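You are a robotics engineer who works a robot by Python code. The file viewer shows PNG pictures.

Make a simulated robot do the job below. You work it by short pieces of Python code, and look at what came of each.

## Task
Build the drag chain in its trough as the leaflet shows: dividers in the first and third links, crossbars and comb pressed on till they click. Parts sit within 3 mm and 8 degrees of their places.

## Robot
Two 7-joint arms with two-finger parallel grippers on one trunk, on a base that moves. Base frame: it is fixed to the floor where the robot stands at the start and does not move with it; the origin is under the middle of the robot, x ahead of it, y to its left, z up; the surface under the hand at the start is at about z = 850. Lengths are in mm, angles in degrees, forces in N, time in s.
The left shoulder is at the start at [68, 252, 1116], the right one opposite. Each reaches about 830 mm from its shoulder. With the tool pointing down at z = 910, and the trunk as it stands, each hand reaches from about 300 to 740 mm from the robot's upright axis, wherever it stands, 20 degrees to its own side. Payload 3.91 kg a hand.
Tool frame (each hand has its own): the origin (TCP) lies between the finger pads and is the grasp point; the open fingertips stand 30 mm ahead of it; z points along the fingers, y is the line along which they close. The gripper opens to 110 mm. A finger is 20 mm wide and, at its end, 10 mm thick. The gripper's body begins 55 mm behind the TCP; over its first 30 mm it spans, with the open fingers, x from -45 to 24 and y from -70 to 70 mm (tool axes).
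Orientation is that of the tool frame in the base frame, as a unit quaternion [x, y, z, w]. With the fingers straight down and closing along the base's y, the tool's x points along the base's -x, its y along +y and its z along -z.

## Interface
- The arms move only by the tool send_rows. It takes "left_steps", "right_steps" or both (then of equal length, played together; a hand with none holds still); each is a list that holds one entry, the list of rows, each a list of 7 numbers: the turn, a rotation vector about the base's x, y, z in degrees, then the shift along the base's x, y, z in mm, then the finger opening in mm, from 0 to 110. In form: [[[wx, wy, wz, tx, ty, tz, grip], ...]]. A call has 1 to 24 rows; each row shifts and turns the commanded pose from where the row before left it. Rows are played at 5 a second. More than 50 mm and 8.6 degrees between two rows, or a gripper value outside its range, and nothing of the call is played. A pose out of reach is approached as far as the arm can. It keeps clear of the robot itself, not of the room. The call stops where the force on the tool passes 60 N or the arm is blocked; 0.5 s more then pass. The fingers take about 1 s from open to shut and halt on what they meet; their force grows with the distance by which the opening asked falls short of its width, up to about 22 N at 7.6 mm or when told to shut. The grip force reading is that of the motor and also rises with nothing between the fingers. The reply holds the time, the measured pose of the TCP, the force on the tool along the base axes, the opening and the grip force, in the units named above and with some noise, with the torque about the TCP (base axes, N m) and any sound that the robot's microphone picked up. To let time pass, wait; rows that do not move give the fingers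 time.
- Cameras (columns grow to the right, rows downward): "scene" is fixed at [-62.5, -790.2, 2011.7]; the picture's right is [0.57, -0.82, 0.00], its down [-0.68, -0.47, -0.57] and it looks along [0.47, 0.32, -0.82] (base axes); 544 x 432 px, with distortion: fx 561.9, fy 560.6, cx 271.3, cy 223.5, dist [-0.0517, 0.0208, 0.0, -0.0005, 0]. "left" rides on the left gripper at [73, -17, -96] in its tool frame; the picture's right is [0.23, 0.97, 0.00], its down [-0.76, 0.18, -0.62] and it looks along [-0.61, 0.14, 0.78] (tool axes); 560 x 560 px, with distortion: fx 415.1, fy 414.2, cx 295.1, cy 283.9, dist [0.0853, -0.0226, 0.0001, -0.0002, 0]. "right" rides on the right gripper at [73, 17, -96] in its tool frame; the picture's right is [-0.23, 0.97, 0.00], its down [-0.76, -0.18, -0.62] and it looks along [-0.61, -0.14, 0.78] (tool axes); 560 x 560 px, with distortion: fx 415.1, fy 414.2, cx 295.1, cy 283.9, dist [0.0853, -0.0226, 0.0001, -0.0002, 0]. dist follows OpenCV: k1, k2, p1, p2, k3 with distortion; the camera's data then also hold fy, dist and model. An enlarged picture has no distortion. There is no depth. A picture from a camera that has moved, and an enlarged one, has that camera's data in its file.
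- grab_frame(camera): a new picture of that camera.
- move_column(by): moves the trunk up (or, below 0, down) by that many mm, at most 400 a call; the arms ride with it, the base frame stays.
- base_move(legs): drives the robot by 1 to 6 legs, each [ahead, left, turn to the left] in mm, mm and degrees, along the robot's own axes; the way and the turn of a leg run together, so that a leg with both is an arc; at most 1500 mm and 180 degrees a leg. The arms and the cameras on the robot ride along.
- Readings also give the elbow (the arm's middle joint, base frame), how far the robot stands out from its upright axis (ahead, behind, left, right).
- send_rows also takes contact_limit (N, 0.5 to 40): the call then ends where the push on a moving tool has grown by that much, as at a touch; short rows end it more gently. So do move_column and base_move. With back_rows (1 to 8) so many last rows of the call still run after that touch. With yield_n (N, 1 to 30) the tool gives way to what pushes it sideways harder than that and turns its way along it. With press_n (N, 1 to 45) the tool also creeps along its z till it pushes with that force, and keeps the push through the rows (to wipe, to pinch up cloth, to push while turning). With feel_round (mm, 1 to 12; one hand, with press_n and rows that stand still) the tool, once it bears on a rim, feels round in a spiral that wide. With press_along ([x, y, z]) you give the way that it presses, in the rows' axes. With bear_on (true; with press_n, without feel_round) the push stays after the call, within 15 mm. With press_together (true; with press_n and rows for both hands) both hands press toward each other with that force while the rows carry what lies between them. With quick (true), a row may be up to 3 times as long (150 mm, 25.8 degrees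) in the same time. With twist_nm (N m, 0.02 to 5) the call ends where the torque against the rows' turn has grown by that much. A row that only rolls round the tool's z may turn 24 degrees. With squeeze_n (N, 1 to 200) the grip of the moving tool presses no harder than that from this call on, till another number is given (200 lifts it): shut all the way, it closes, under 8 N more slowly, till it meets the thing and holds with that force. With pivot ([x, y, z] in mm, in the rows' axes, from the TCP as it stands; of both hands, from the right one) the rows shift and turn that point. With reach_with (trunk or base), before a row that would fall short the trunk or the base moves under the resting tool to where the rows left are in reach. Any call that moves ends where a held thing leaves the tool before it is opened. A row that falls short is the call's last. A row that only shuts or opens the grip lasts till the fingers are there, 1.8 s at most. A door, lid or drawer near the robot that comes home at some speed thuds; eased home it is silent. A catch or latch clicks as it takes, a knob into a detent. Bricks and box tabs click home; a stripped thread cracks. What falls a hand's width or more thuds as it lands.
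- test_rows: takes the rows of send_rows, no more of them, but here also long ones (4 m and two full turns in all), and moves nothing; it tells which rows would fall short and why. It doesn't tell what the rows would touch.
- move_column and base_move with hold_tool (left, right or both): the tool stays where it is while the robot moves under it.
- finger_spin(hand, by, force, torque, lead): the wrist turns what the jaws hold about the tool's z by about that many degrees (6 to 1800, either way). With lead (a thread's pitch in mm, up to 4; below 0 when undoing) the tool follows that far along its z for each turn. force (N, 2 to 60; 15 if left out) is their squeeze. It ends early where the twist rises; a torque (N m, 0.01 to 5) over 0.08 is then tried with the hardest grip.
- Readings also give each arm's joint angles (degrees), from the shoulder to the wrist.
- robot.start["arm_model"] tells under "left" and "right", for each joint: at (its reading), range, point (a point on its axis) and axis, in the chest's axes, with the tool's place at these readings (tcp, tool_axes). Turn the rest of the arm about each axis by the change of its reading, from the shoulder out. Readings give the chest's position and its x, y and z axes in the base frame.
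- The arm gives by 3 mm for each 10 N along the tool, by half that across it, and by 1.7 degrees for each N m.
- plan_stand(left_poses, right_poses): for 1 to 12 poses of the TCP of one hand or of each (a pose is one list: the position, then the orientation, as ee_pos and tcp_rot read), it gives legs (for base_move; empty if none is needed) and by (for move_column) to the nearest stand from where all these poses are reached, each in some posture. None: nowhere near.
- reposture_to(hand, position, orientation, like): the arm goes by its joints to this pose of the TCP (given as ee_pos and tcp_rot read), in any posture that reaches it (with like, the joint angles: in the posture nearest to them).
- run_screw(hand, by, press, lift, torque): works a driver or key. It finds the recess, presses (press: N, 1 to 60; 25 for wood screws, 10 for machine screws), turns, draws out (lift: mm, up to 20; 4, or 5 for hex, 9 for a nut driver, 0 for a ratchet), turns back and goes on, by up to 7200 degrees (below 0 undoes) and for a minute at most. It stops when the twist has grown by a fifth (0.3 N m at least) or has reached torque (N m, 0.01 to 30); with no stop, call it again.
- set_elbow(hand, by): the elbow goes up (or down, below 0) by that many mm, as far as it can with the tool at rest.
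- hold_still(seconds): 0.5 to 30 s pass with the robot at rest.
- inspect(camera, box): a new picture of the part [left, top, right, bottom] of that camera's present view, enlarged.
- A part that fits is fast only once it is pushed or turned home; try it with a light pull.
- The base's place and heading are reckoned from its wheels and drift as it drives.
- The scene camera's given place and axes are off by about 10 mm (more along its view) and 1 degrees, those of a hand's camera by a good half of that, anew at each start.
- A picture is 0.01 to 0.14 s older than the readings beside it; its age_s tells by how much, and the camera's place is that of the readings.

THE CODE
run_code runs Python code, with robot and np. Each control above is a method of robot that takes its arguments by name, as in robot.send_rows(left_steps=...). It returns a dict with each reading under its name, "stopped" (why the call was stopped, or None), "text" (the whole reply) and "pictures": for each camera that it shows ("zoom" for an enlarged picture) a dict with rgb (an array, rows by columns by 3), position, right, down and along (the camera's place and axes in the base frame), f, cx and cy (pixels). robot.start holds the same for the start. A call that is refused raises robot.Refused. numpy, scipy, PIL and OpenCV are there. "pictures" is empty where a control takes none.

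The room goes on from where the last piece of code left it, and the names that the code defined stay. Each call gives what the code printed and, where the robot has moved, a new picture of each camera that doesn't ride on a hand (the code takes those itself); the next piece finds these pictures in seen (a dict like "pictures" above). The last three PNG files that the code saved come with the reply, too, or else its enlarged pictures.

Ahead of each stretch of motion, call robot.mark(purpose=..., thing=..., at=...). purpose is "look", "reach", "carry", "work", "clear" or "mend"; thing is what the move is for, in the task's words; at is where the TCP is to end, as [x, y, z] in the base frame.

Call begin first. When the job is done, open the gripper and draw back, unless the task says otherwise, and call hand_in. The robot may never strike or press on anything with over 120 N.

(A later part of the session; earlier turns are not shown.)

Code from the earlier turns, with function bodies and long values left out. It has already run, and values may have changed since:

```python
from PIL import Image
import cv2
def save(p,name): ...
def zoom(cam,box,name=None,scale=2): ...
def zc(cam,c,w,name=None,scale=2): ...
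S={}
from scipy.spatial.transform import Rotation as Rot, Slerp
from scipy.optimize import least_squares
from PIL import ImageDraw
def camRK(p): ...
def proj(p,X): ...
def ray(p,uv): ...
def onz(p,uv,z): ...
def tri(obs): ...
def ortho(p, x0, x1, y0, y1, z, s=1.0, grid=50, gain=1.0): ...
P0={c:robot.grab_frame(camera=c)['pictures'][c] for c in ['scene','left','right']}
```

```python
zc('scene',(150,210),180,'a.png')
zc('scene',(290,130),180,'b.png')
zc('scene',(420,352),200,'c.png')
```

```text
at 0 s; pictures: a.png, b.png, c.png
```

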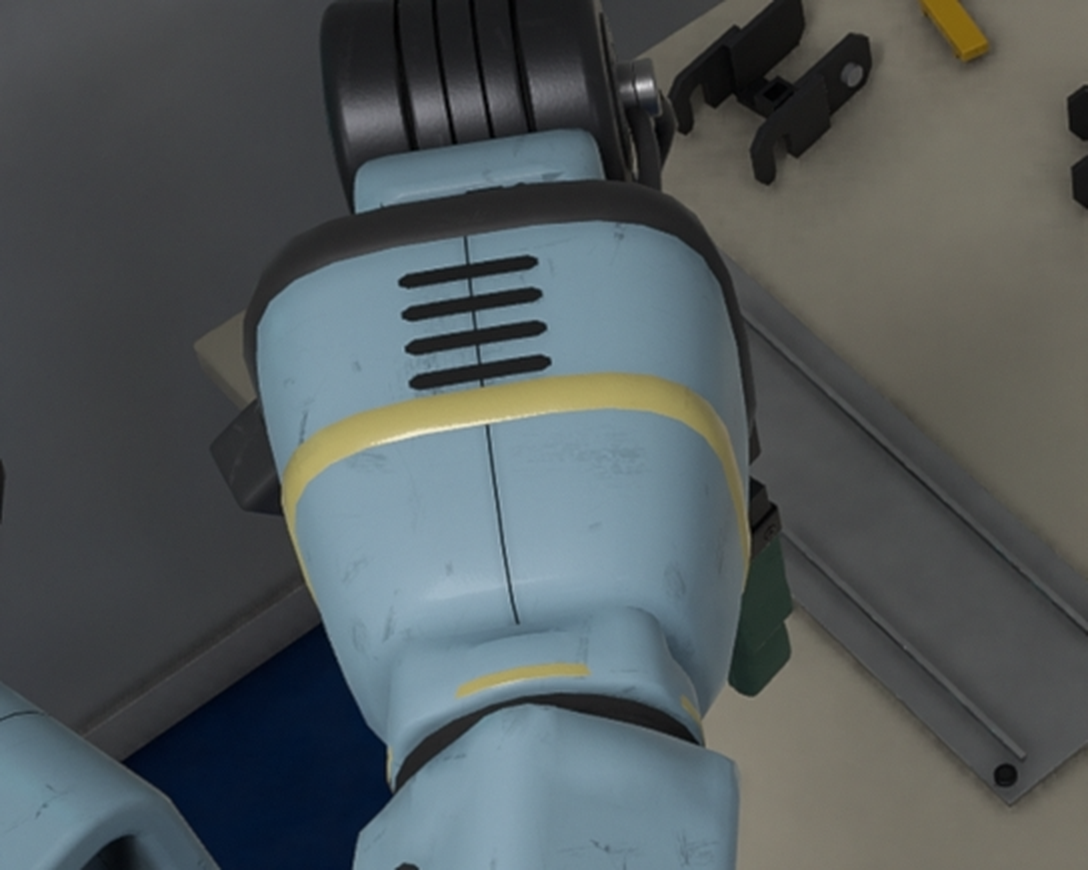

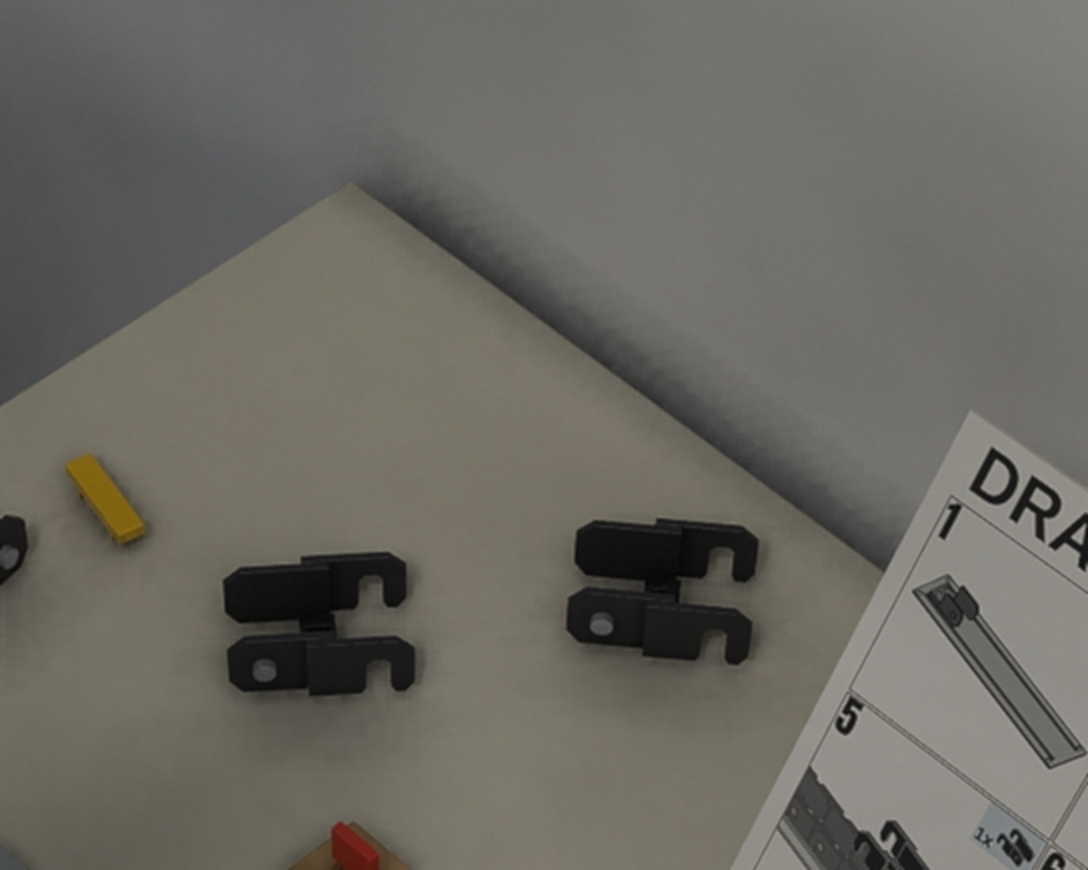

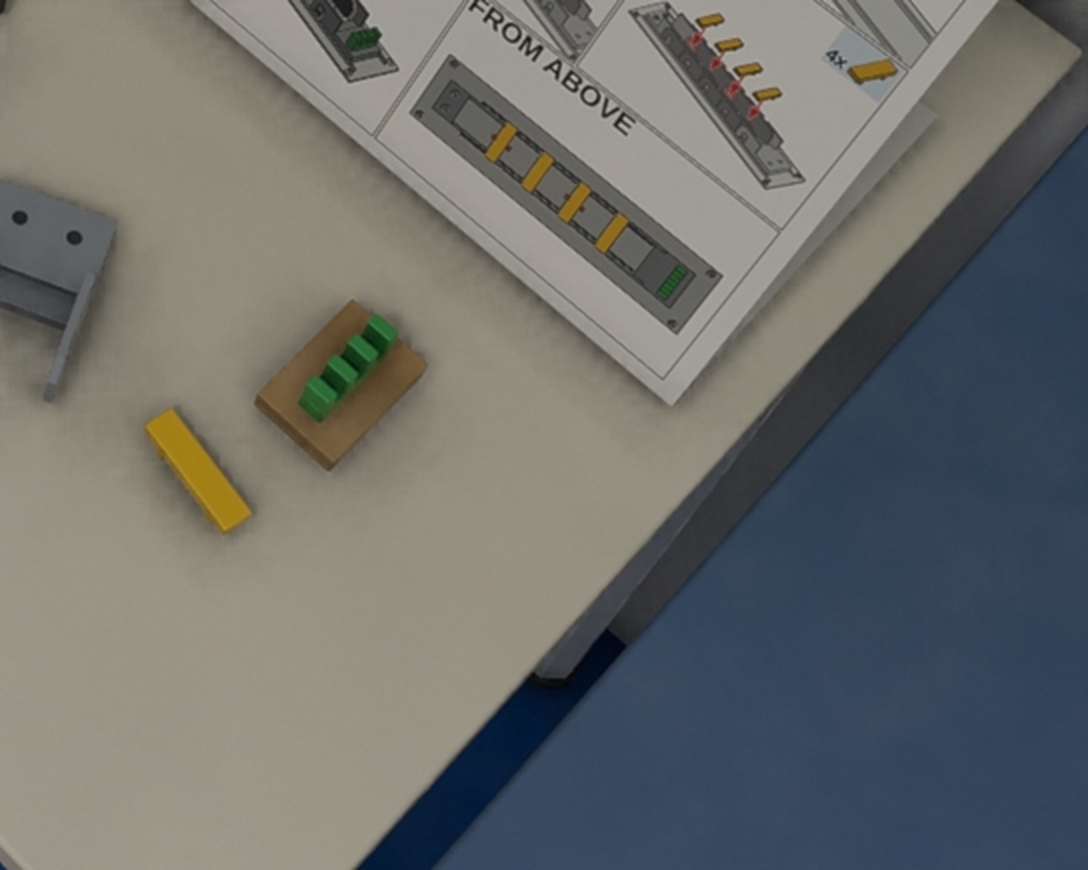

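```python
def zg(cam,c,w,name,gain=1.6,scale=2):
    z=zc(cam,c,w)
    im=(255*(z['rgb']/255.)**(1/gain)).astype(np.uint8)
    im=Image.fromarray(im); im=im.resize((im.width*scale,im.height*scale),Image.LANCZOS); im.save(name)
    return z
Z={}
Z['Lbr']=zg('left',(260,155),120,'a.png',1.0)
Z['Ll1']=zg('left',(232,255),110,'b.png')
Z['Rl4']=zg('right',(185,298),95,'c.png')
print(Z['Lbr']['rgb'].shape)
```

```text
(560, 560, 3)
at 0 s; pictures: a.png, b.png, c.png
```

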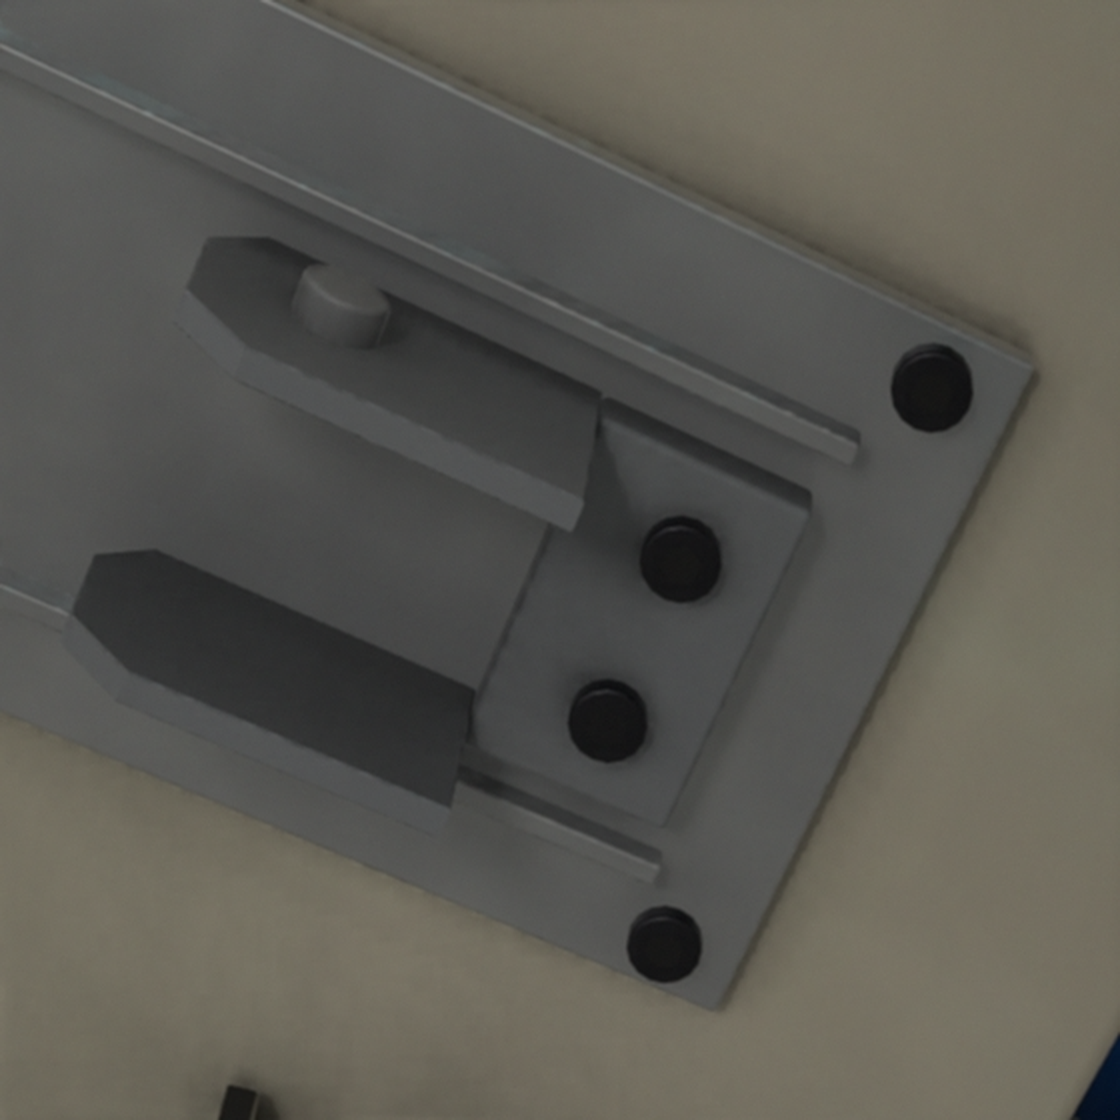

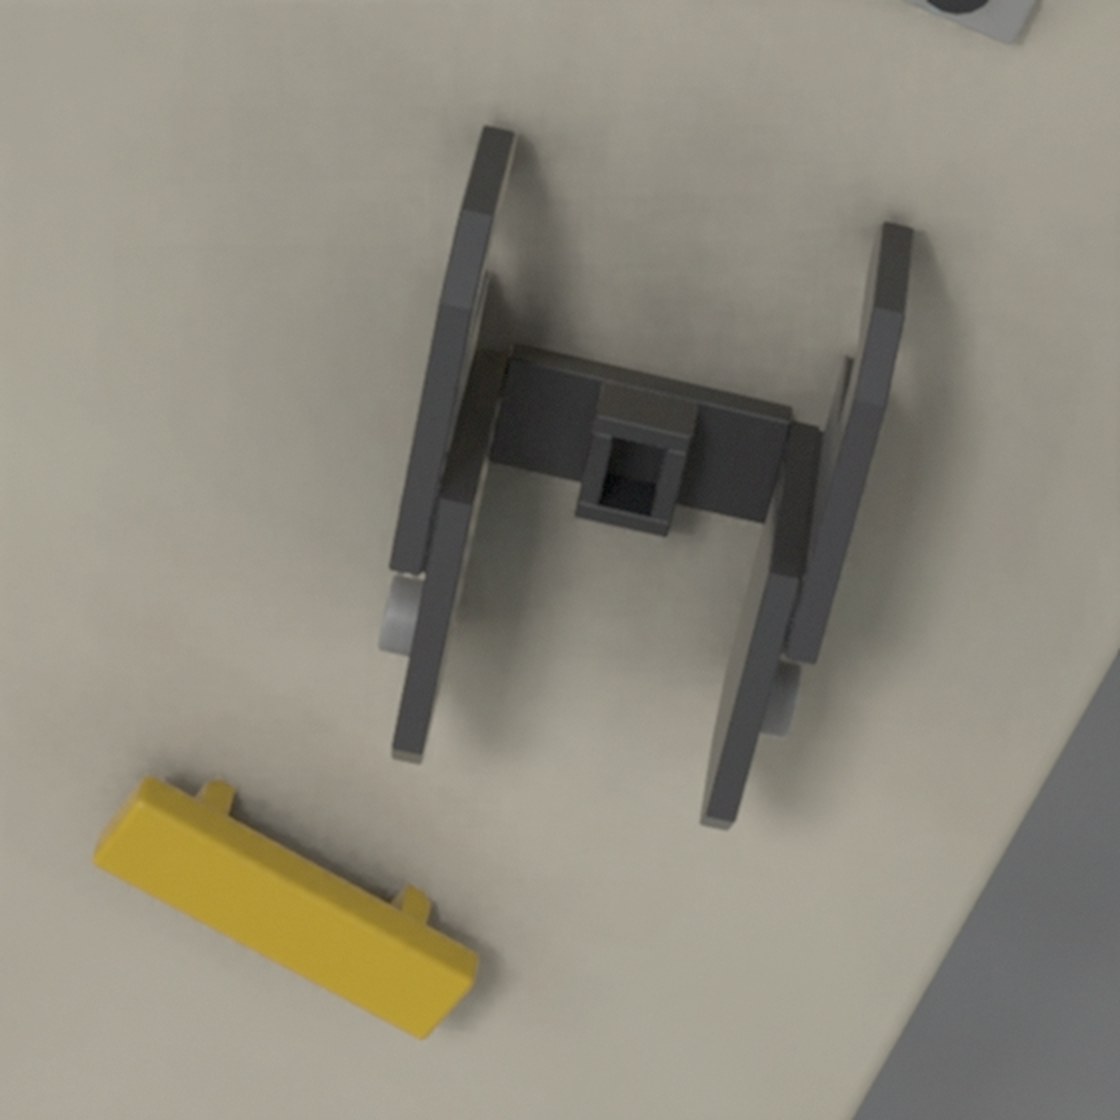

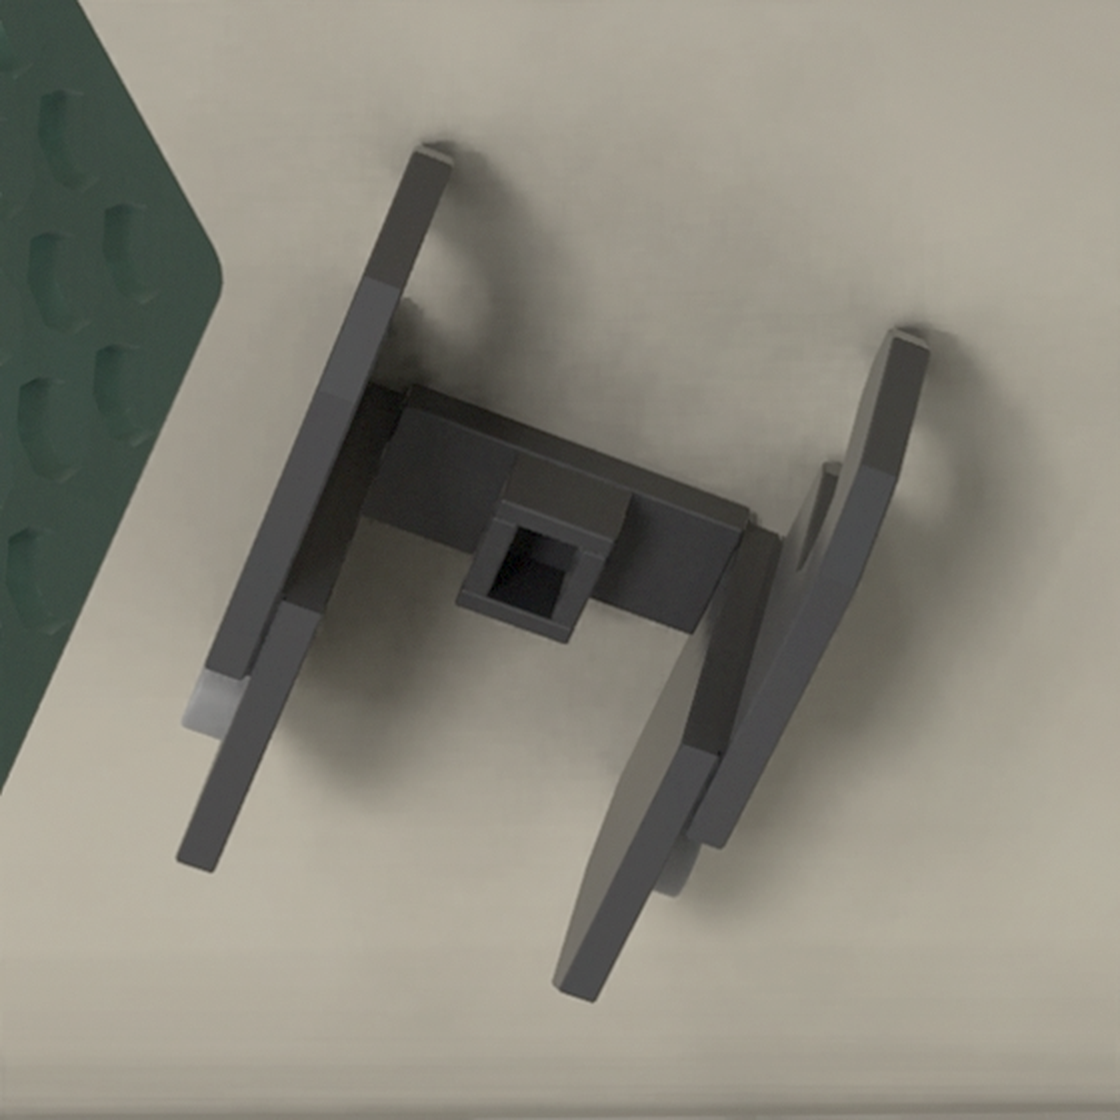

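```python
def Rz(a):
    a=np.radians(a); return np.array([[np.cos(a),-np.sin(a),0],[np.sin(a),np.cos(a),0],[0,0,1]])
def h2(uv,s=2): return (np.array(uv,float)+.5)/s-.5
def linkpts(q):
    L,a,w0,w1,w2,w3,H,c=q
    P=[]
    for s,(o0,o1),(i0,i1) in [(-1,(w3,w2),(w1,w0)),(1,(w2,w3),(w0,w1))]:
        P+=[(-L+c,s*o0,H),(-L+c,s*o1,H),(a,s*o0,H),(a,s*o1,H),(-L,s*o0,H-c),(-L,s*o1,H-c),(-a,s*i0,H),(-a,s*i1,H),(L-c,s*i0,H),(L-c,s*i1,H)]
    return np.array(P)
uvA=h2([(443,303),(469,309),(389,569),(419,573),(464,208),(492,214),(442,499),(471,504),(392,751),(422,755),(859,400),(886,405),(787,657),(816,662),(875,307),(903,313),(771,571),(799,576),(703,817),(733,821)])
uvD=h2([(318,391),(354,402),(205,667),(243,679),(365,277),(401,289),(283,601),(321,613),(176,859),(213,872),(826,576),(860,587),(688,836),(722,849),(862,465),(897,477),(683,743),(719,756),(558,989),(595,1002)])
def res(x):
    q=x[:8]; P=linkpts(q); r=[]
    for z,uv,pp,ex in [(Z['Ll1'],uvA,x[8:11],h2([(792,421),(820,427)])),(Z['Rl4'],uvD,x[11:14],h2([(748,524),(780,536)]))]:
        PP=np.vstack([P,[(-q[1],q[2],0),(-q[1],q[3],0)]])
        X=PP@Rz(pp[2]).T+[pp[0],pp[1],850]
        r.append((proj(z,X)-np.vstack([uv,ex])).ravel())
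    return np.concatenate(r)
s=least_squares(res,[42,6,17,21,22,26,30,7,660,-55,0,525,-497,-37],loss='soft_l1')
print(s.x,np.abs(s.fun).mean(),np.abs(s.fun).max())
print('trough L',onz(Z['Lbr'],h2([(1033,366),(718,1010),(932,390),(664,946),(853,464),(655,883)]),853))
print('br top',onz(Z['Lbr'],h2([(245,350),(235,378),(583,500),(574,530),(128,672),(117,700),(451,805),(442,835)]),882))
print('br base',onz(Z['Lbr'],h2([(810,510),(667,826),(603,420),(680,562),(608,723)]),858))
print('cb',onz(Z['Ll1'],h2([(143,803),(94,857),(422,1038),(476,978)]),862))
print('wall',onz(P0['left'],[(363,233),(520,5),(320,217)],0))
print('legs',onz(P0['right'],[(103,12),(447,5)],0))
Z['Rtr']=zg('right',(310,235),110,'a.png',1.0)
Z['Rdiv']=zg('right',(332,332),100,'b.png',1.2)
Z['Rcb']=zg('right',(100,147),94,'c.png',1.2)
```

```text
[  40.89    5.92   18.23   21.93   22.9    26.38   33.84    8.03  655.86  -53.1    -2.51  521.42 -494.34  -40.39] 0.998636609820669 3.1900003333335007
trough L [[502.78   0.65 853.  ]
 [591.14 -18.1  853.  ]
 [508.08  -9.98 853.  ]
 [583.91 -26.54 853.  ]
 [518.53 -16.92 853.  ]
 [575.71 -29.29 853.  ]]
br top [[510.92 -85.12 882.  ]
 [514.14 -85.78 882.  ]
 [518.76 -46.97 882.  ]
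 [522.29 -47.33 882.  ]
 [549.82 -93.38 882.  ]
 [553.43 -94.23 882.  ]
 [557.41 -55.37 882.  ]
 [561.33 -55.8  882.  ]]
br base [[523.13 -20.95 858.  ]
 [565.53 -29.53 858.  ]
 [518.28 -46.25 858.  ]
 [532.64 -34.43 858.  ]
 [554.1  -38.99 858.  ]]
cb [[ 721.07 -108.33  862.  ]
 [ 731.71 -113.99  862.  ]
 [ 753.58  -67.83  862.  ]
 [ 741.12  -61.93  862.  ]]
wall [[1076.91  369.69    0.  ]
 [ 354.84  532.53    0.  ]
 [1048.49  200.13    0.  ]]
legs [[ 262.4  -777.44    0.  ]
 [ 435.93   43.5     0.  ]]
at 0 s; pictures: a.png, b.png, c.png
```

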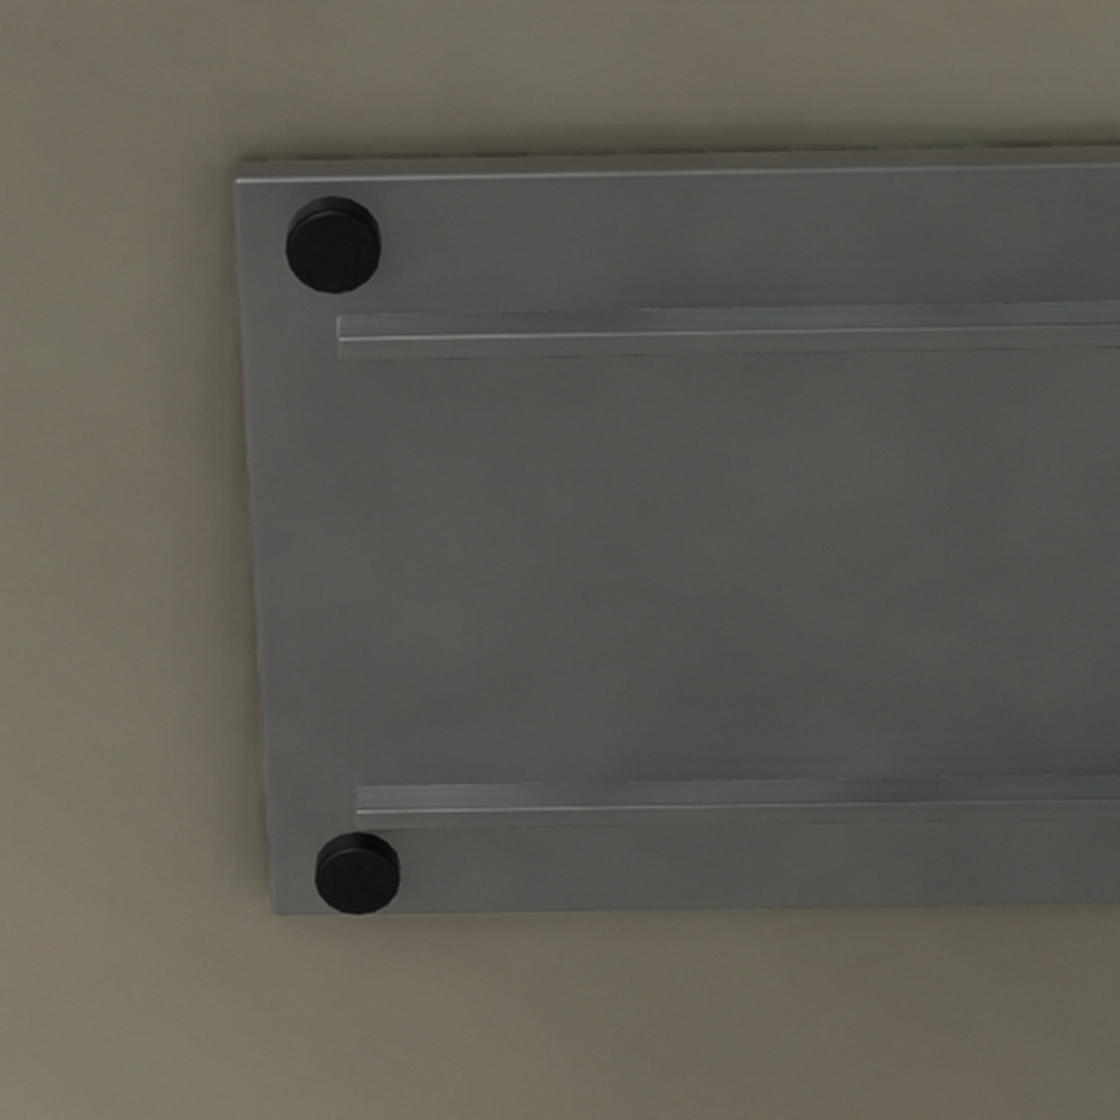

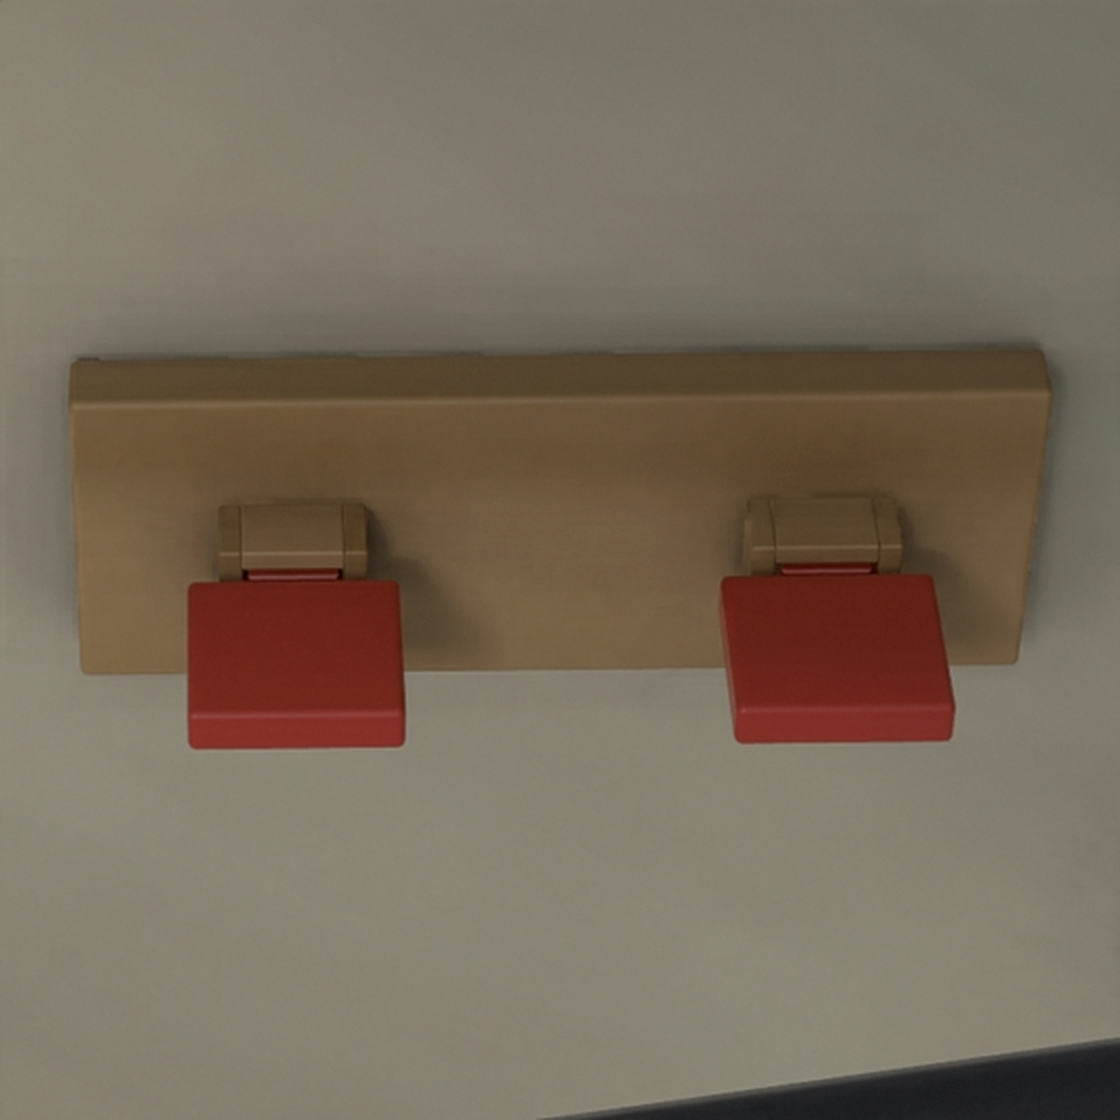

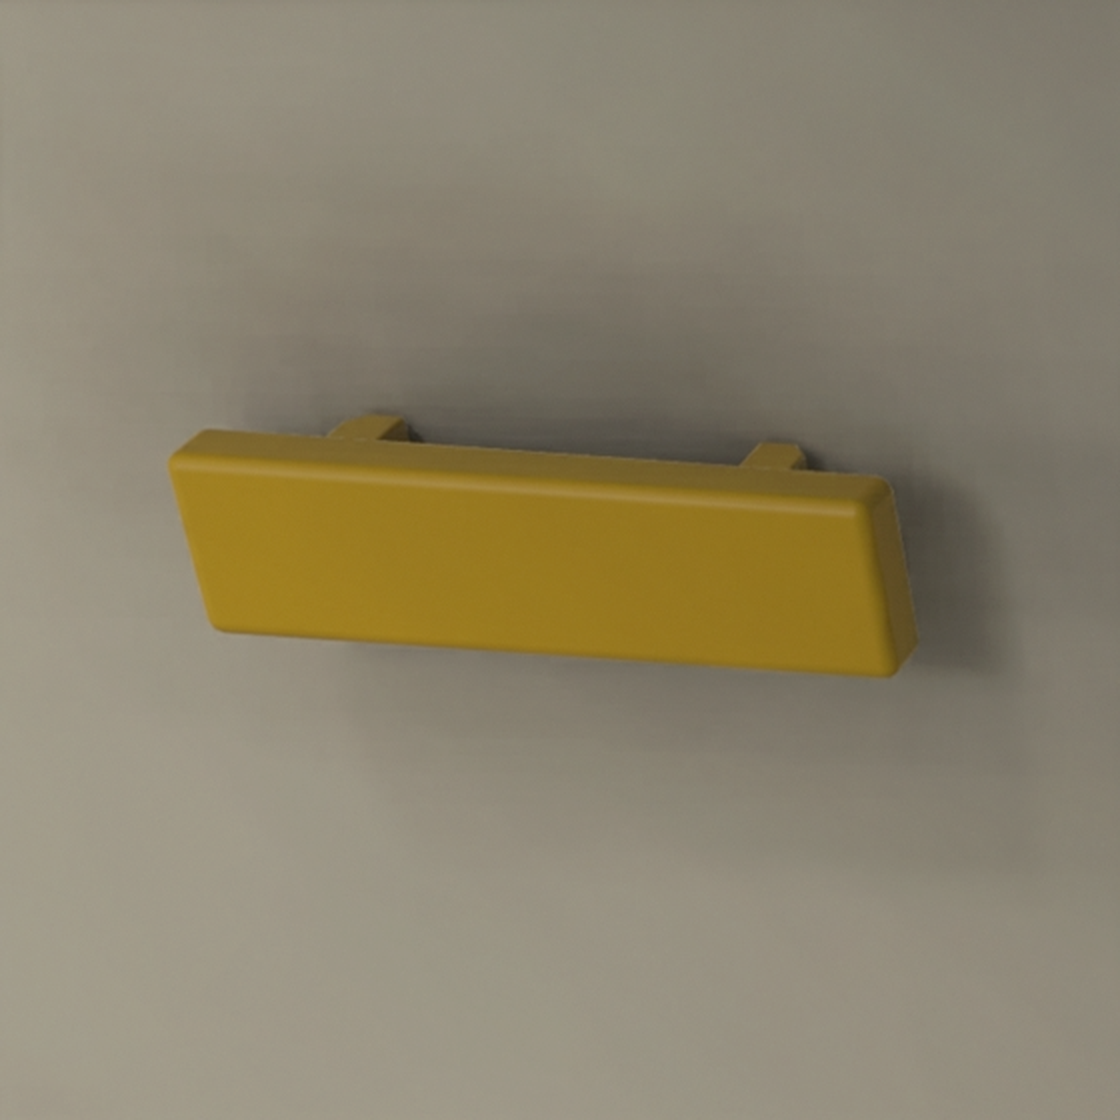

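```python
R0=np.diag([-1.,1,-1])
def Rt(psi): return Rz(psi)@R0
def quat(psi): return Rot.from_matrix(Rt(psi)).as_quat().tolist()
print('trough R',onz(Z['Rtr'],h2([(235,181),(272,914),(333,251),(357,880),(339,358),(357,812)]),855))
print('div',onz(Z['Rdiv'],h2([(190,714),(404,710),(404,746),(190,749),(735,710),(954,707),(952,740),(736,743)]),886))
print('cb',onz(Z['Rcb'],h2([(168,460),(868,507),(893,679),(214,631)]),862))
# rough scene correction
def corr_scene(p,x):
    q=dict(p); dR=Rot.from_rotvec(np.radians(x[3:6])).as_matrix()
    for k in ['right','down','along']: q[k]=dR@np.array(p[k])
    q['position']=np.array(p['position'])+x[:3]; return q
Lq=s.x[:8]; 
def W(pp,P,z=850): return np.array(P,float)@Rz(pp[2]).T+[pp[0],pp[1],z]
L,a,w0,w1,w2,w3,H,c=Lq
cor=[(S['l4'],W(s.x[11:14],[(a,w3,H),(-L+c,w3,H),(L-c,w1,H),(a,-w3,H),(L-c,-w0,H)]),h2([(554,251),(361,294),(694,239),(634,480),(757,412)])),
     (S['l1'],W(s.x[8:11],[(a,w3,H),(L-c,w1,H),(L-c,-w0,H)]),h2([(319,273),(415,211),(551,291)])),
     (S['div'],onz(Z['Rtr'],h2([(272,914),(357,880)]),854),h2([(550,716),(493,700)])),
     (S['cb'],onz(Z['Rcb'],h2([(168,460),(868,507),(893,679),(214,631)]),862),h2([(309,627),(135,416),(192,376),(367,586)]))]
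def rs(x): return np.concatenate([(proj(corr_scene(p,x),X)-uv).ravel()/8 for p,X,uv in cor]+[x[:3]/12,x[3:]/1.])
ss=least_squares(rs,np.zeros(6)); print(ss.x,ss.fun); SC=ss.x
def sz(p,uv,z): return onz(corr_scene(p,SC),h2(uv),z)
B=sz(S['l23'],[(146,302),(388,278),(153,417),(402,416)],884);print('B',B,B.mean(0))
C=sz(S['l23'],[(725,226),(970,235),(712,336),(958,370)],884);print('C',C,C.mean(0))
for X in (B,C):
    d=X[0]+X[2]-X[1]-X[3]; print(np.degrees(np.arctan2(d[1],d[0])))
print('End top',sz(S['end'],[(146,187),(84,337),(372,268),(312,423)],884),'plate',sz(S['end'],[(193,92),(410,168),(232,163),(332,200)],862))
print('cb3',sz(S['end'],[(460,545),(510,513),(657,705),(606,738)],862))
print('comb',sz(S['end'],[(886,340),(925,373),(755,476),(795,510)],882))
```

```text
trough R [[ 421.28 -350.31  855.  ]
 [ 511.14 -369.2   855.  ]
 [ 431.1  -342.55  855.  ]
 [ 508.66 -358.64  855.  ]
 [ 443.19 -344.86  855.  ]
 [ 499.5  -356.44  855.  ]]
div [[ 607.96 -370.74  886.  ]
 [ 612.7  -347.45  886.  ]
 [ 618.42 -348.57  886.  ]
 [ 613.49 -371.99  886.  ]
 [ 621.   -311.66  886.  ]
 [ 626.02 -287.91  886.  ]
 [ 631.29 -288.77  886.  ]
 [ 626.33 -312.34  886.  ]]
cb [[ 320.12 -519.47  862.  ]
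 [ 335.45 -469.3   862.  ]
 [ 348.38 -473.74  862.  ]
 [ 332.92 -523.34  862.  ]]
[-1.25  0.39 -4.71 -0.76 -0.   -0.92] [-0.38 -0.4  -0.31 -0.24 -0.43 -0.43 -0.2  -0.32 -0.3  -0.37  0.62  0.07  0.54  0.05  0.57  0.06 -0.62 -0.14 -0.22 -0.18  0.3   0.55  0.02  0.53  0.24  0.45
  0.29  0.35 -0.1   0.03 -0.39 -0.76 -0.   -0.92]
B [[ 721.59 -175.01  884.  ]
 [ 765.52 -223.8   884.  ]
 [ 689.87 -200.12  884.  ]
 [ 727.47 -254.28  884.  ]] [ 726.11 -213.3   884.  ]
C [[ 832.97 -288.75  884.  ]
 [ 867.97 -345.46  884.  ]
 [ 797.63 -307.04  884.  ]
 [ 824.73 -367.66  884.  ]] [ 830.83 -327.23  884.  ]
128.37556861253663
117.89237988495498
End top [[ 429.45 -586.75  884.  ]
 [ 391.16 -594.2   884.  ]
 [ 440.94 -638.36  884.  ]
 [ 402.04 -645.84  884.  ]] plate [[ 465.52 -579.3   862.  ]
 [ 477.07 -630.19  862.  ]
 [ 455.26 -595.91  862.  ]
 [ 460.17 -619.47  862.  ]]
cb3 [[ 404.93 -684.27  862.  ]
 [ 417.54 -689.73  862.  ]
 [ 397.35 -737.31  862.  ]
 [ 384.75 -731.72  862.  ]]
comb [[ 490.76 -740.46  882.  ]
 [ 488.63 -751.12  882.  ]
 [ 446.42 -731.39  882.  ]
 [ 444.4  -742.2   882.  ]]
at 0 s; pictures: none, as the robot has not moved
```

```python
def pose(x,y,z,psi): return [x,y,z]+quat(psi)
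ps=dict(A=(656,-53,895,-2.5),B=(726,-213,895,-52),C=(831,-327,895,-62),D=(521,-494,895,-40),E=(430,-613,895,12),
 P1=(527,-106,900,-102),P5=(484,-300,900,-102),P2b=(517,-155,900,78),cb1=(737,-88,885,-25),cb2=(334,-496,885,-17),cb3=(401,-711,885,-23),comb=(467,-741,895,-12))
r=robot.plan_stand(right_poses=[pose(*v) for v in ps.values()]); print(r['text'])
for k,v in ps.items():
    r=robot.plan_stand(right_poses=[pose(*v)]); r2=robot.plan_stand(left_poses=[pose(*v)]); print(k,r['text'].replace('\n',' '),'| L:',r2['text'].replace('\n',' '))
```

```text
legs: [[75.0, -75.0, 0.0], [0.0, 0.0, 30.0]]
by: -200.0
A legs: [[75.0, 75.0, 0.0]] by: -100.0 | L: legs: [[75.0, -75.0, 0.0], [0.0, 0.0, -15.0]] by: 0.0
B legs: [[75.0, 0.0, 0.0], [0.0, 0.0, 15.0]] by: -100.0 | L: legs: [[225.0, -225.0, 0.0]] by: 0.0
C legs: [[150.0, -150.0, 0.0], [0.0, 0.0, 30.0]] by: 0.0 | L: legs: [[225.0, -225.0, 0.0], [0.0, 0.0, -30.0]] by: 0.0
D legs: [] by: 0.0 | L: legs: [[150.0, -375.0, 0.0]] by: 0.0
E legs: [] by: 0.0 | L: legs: [[75.0, -450.0, 0.0]] by: 0.0
P1 legs: [] by: 0.0 | L: legs: [[75.0, -75.0, 0.0]] by: 0.0
P5 legs: [] by: 0.0 | L: legs: [[150.0, -150.0, 0.0]] by: 0.0
P2b legs: [] by: 0.0 | L: legs: [[75.0, -75.0, 0.0]] by: 0.0
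cb1 legs: [[75.0, 0.0, 0.0], [0.0, 0.0, 30.0]] by: 0.0 | L: legs: [[150.0, -150.0, 0.0], [0.0, 0.0, -15.0]] by: 0.0
cb2 legs: [] by: 0.0 | L: legs: [[0.0, -375.0, 0.0]] by: 0.0
cb3 legs: [[0.0, -75.0, 0.0]] by: 0.0 | L: legs: [[0.0, -600.0, 0.0]] by: 0.0
comb legs: [[75.0, -150.0, 0.0]] by: 0.0 | L: legs: [[75.0, -525.0, 0.0], [0.0, 0.0, -15.0]] by: 0.0
at 0 s; pictures: scene
```

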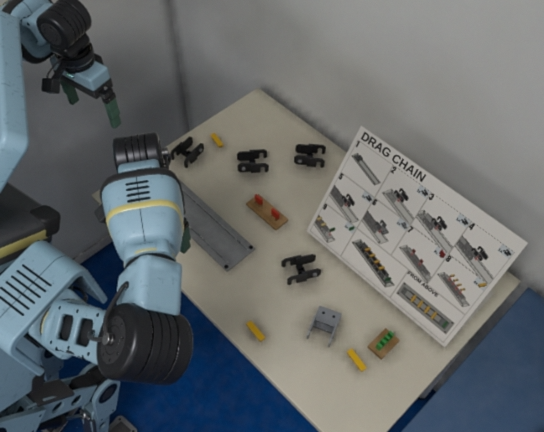

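```python
AM=robot.start['arm_model']
def fk(hand,q):
    m=AM[hand]; R=np.eye(3); t=np.zeros(3); pts=[]
    for i in range(7):
        a=np.array(m['axis'][i]); a=a/np.linalg.norm(a); p=np.array(m['point'][i]); pts.append(R@p+t)
        Ri=cv2.Rodrigues(a*np.radians(q[i]-m['at'][i]))[0]
        t=R@(p-Ri@p)+t; R=R@Ri
    return R@np.array(m['tcp'])+t, R@np.array(m['tool_axes']).T, np.array(pts)
CR0=np.array(robot.start['chest axes']).T; CP0=np.array(robot.start['chest position'])
p,R,pts=fk('right',robot.start['right_joint angles']); print(CR0@p+CP0,CR0@R)
def ik(hand,p,R,q0,CR,CP):
    rg=np.array(AM[hand]['range']); pc=CR.T@(np.array(p)-CP); Rc=CR.T@R; mid=rg.mean(1); hw=(rg[:,1]-rg[:,0])/2
    def f(q):
        a,b,_=fk(hand,q); return np.r_[a-pc,200*cv2.Rodrigues(b@Rc.T)[0].ravel(),0.5*((q-mid)/hw)**5,0.002*(q-q0)]
    s=least_squares(f,np.clip(q0,rg[:,0]+1,rg[:,1]-1),bounds=(rg[:,0],rg[:,1]),max_nfev=60)
    return s.x,np.linalg.norm(s.fun[:6]),(hw-np.abs(s.x-mid)).min()
q0=np.array(robot.start['right_joint angles'])
ps2=dict(ps); ps2['Chi']=(831,-327,970,-62); ps2['P1hi']=(527,-106,980,-102); ps2['P1x']=(527,-106,920,-12); ps2['cb4']=(410,-80,885,-20);ps2['cb2x']=(334,-496,885,73);ps2['cb1x']=(737,-88,885,65)
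for st in [(120,-110,20),(110,-100,28)]:
    CR=Rz(st[2])@CR0; CP=Rz(st[2])@CP0+[st[0],st[1],0]
    print(st,'shoulder',CR@[20,-252,0]+CP,'left hand',Rz(st[2])@[430,-31,1205]+[st[0],st[1],0])
    for k,v in ps2.items():
        q,e,m=ik('right',v[:3],Rt(v[3]),q0,CR,CP); print(' ',k,q.round(0),round(e,1),round(m),(CR@fk('right',q)[2][3]+CP).round(0))
sc=corr_scene(P0['scene'],SC)
for z in (300,400,500): print(onz(sc,[(60,222),(5,187),(135,428)],z))
zc('scene',(110,300),220,'a.png')
```

```text
[ 304.66 -305.64 1148.11] [[-1. -0.  0.]
 [-0.  1.  0.]
 [-0.  0. -1.]]
(120, -110, 20) shoulder [ 269.74 -323.57 1116.33] left hand [ 534.67    7.94 1205.  ]
  A [-65. 147.  90.  98.  86. -87.  88.] 9.3 0 [ 600. -369. 1096.]
  B [-29. 141.  36.  97. 115. -58. 110.] 0.0 6 [ 563. -425. 1239.]
  C [-31. 147.  15.  69. 144. -56.  82.] 0.0 0 [ 572. -402. 1235.]
  D [ 74. 120. -68. 134.  93. -63.  78.] 0.0 10 [ 287. -640. 1223.]
  E [ 70. 140. -86. 129. 105. -45.  -8.] 0.0 7 [ 205. -598. 1296.]
  P1 [-23. 147.  38. 123. 123. -45. 172.] 63.6 0 [ 553. -397. 1278.]
  P5 [  3. 147.  -3. 144. 112. -30. 172.] 28.4 0 [ 469. -445. 1355.]
  P2b [-25. 145.  43. 135.  97. -54.  28.] 0.0 2 [ 556. -403. 1270.]
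  cb1 [-66. 147.  90.  83.  86. -86.  95.] 3.6 0 [ 600. -369. 1093.]
  cb2 [ 33. 145. -91. 144. 157. -12. -30.] 49.0 0 [ 323. -533. 1371.]
  cb3 [ 64. 139. -96. 111. 124. -39.  -3.] 0.0 8 [ 225. -598. 1302.]
  comb [ 33. 132. -83.  99. 163. -35. -40.] 0.0 1 [ 348. -578. 1319.]
  Chi [-29. 136.  37.  68. 123. -74.  91.] 0.0 11 [ 557. -450. 1231.]
  P1hi [-10. 147.  40. 125. 132. -52. 172.] 51.6 0 [ 513. -411. 1328.]
  P1x [-35. 146.  60. 128. 100. -65. 118.] 0.0 1 [ 577. -384. 1234.]
  cb4 [-66. 147.  85. 141.  81. -83. 149.] 27.5 0 [ 600. -370. 1090.]
  cb2x [  33.  145.  -91.  144.  156.  -12. -120.] 49.0 0 [ 323. -533. 1371.]
  cb1x [-66. 147.  90.  83.  86. -86.   5.] 3.6 0 [ 600. -369. 1093.]
(110, -100, 28) shoulder [ 288.   -290.65 1116.33] left hand [ 504.22   74.5  1205.  ]
  A [-36. 143.  51. 105. 105. -63.  88.] 0.0 4 [ 604. -327. 1217.]
  B [-18. 132.  21. 103. 115. -54. 110.] 0.0 15 [ 566. -415. 1255.]
  C [-29. 122.  30.  75. 117. -66.  92.] 0.0 25 [ 571. -449. 1197.]
  D [ 85. 131. -83. 133.  94. -62.  70.] 0.0 11 [ 271. -605. 1228.]
  E [ 58. 146. -97. 124. 125. -31. -29.] 0.0 1 [ 273. -538. 1340.]
  P1 [-11. 147.  21. 129. 128. -37. 172.] 51.3 0 [ 547. -348. 1319.]
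  P5 [ 10. 147. -22. 144. 121. -25. 156.] 42.1 0 [ 476. -407. 1367.]
  P2b [-18. 133.  34. 142.  93. -56.  30.] 0.0 2 [ 566. -407. 1261.]
  cb1 [-33. 147.  36.  90. 119. -56.  89.] 0.0 0 [ 600. -314. 1234.]
  cb2 [  40.  147. -108.  144.  164.   -7.  -44.] 30.4 0 [ 329. -501. 1373.]
  cb3 [  67.  142. -108.  105.  133.  -39.  -15.] 0.0 5 [ 251. -566. 1302.]
  comb [  73.  135. -100.   93.  129.  -50.  -21.] 0.0 12 [ 271. -588. 1268.]
  Chi [-17. 126.  23.  74. 122. -72.  90.] 0.0 21 [ 557. -445. 1240.]
  P1hi [  3. 147.  24. 131. 135. -46. 172.] 37.4 0 [ 500. -372. 1361.]
  P1x [-19. 142.  40. 135. 102. -54. 118.] 0.0 5 [ 569. -357. 1285.]
  cb4 [-55. 147.  74. 144.  84. -78. 159.] 6.6 0 [ 621. -291. 1141.]
  cb2x [  40.  147. -108.  144.  164.   -7. -134.] 30.4 0 [ 329. -501. 1373.]
  cb1x [-33. 146.  38.  90. 117. -57.   0.] 0.0 1 [ 601. -318. 1229.]
[[ 475.98  489.57  300.  ]
 [ 471.56  786.88  300.  ]
 [  74.26 -233.78  300.  ]]
[[ 444.36  414.62  400.  ]
 [ 440.2   694.52  400.  ]
 [  66.18 -266.36  400.  ]]
[[ 412.74  339.67  500.  ]
 [ 408.84  602.15  500.  ]
 [  58.09 -298.93  500.  ]]
at 0 s; pictures: a.png
```

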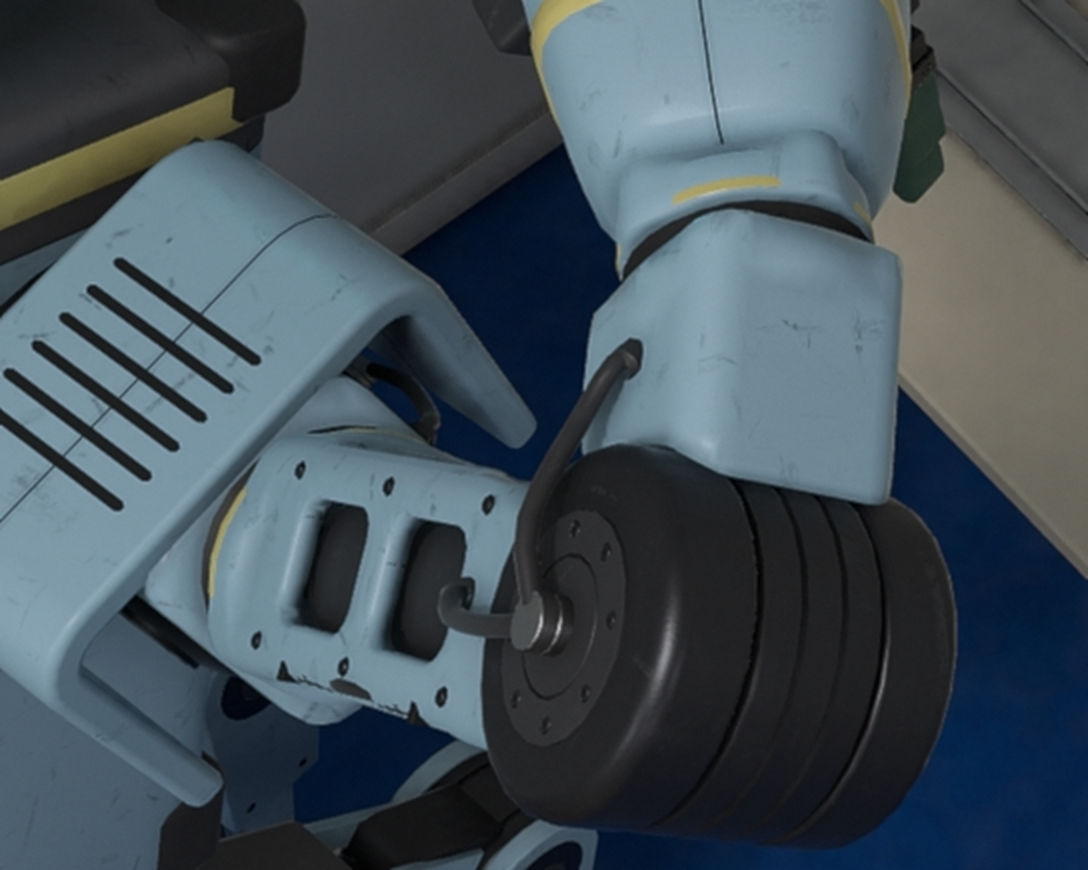

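```python
def zero_cfg(hand):
    m=AM[hand]; R=np.eye(3); t=np.zeros(3); P=[];A=[]
    for i in range(7):
        a=np.array(m['axis'][i]); a=a/np.linalg.norm(a); p=np.array(m['point'][i]); P.append(R@p+t);A.append(R@a)
        Ri=cv2.Rodrigues(a*np.radians(-m['at'][i]))[0]; t=R@(p-Ri@p)+t; R=R@Ri
    return np.array(P),np.array(A),R@np.array(m['tcp'])+t,R@np.array(m['tool_axes']).T
for h in ('right','left'):
    for x in zero_cfg(h): print(x.round(2))
ortho(sc,-400,700,-700,500,100,0.8,100).save('a.png')
```

```text
[[  20.   -182.      0.  ]
 [  20.   -252.      0.  ]
 [  20.02 -252.04  -99.82]
 [  49.95 -252.   -332.79]
 [  19.9  -252.09 -431.05]
 [  19.81 -252.09 -639.97]
 [  19.83 -252.1  -694.88]]
[[ 0. -1.  0.]
 [-1.  0.  0.]
 [-0. -0. -1.]
 [ 0. -1.  0.]
 [ 0. -0. -1.]
 [ 0. -1.  0.]
 [ 0. -0. -1.]]
[  19.85 -252.11 -829.98]
[[-1. -0.  0.]
 [-0.  1. -0.]
 [-0. -0. -1.]]
[[  20.    182.      0.  ]
 [  20.    252.      0.  ]
 [  20.    252.03  -99.79]
 [  50.06  251.99 -332.74]
 [  20.03  252.02 -430.99]
 [  19.98  252.03 -639.89]
 [  19.98  252.02 -694.88]]
[[ 0. -1.  0.]
 [ 1.  0. -0.]
 [ 0.  0.  1.]
 [-0. -1.  0.]
 [ 0.  0.  1.]
 [ 0. -1.  0.]
 [ 0.  0.  1.]]
[  20.03  251.98 -829.85]
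[[-1. -0. -0.]
 [-0.  1. -0.]
 [ 0. -0. -1.]]
at 0 s; pictures: a.png
```

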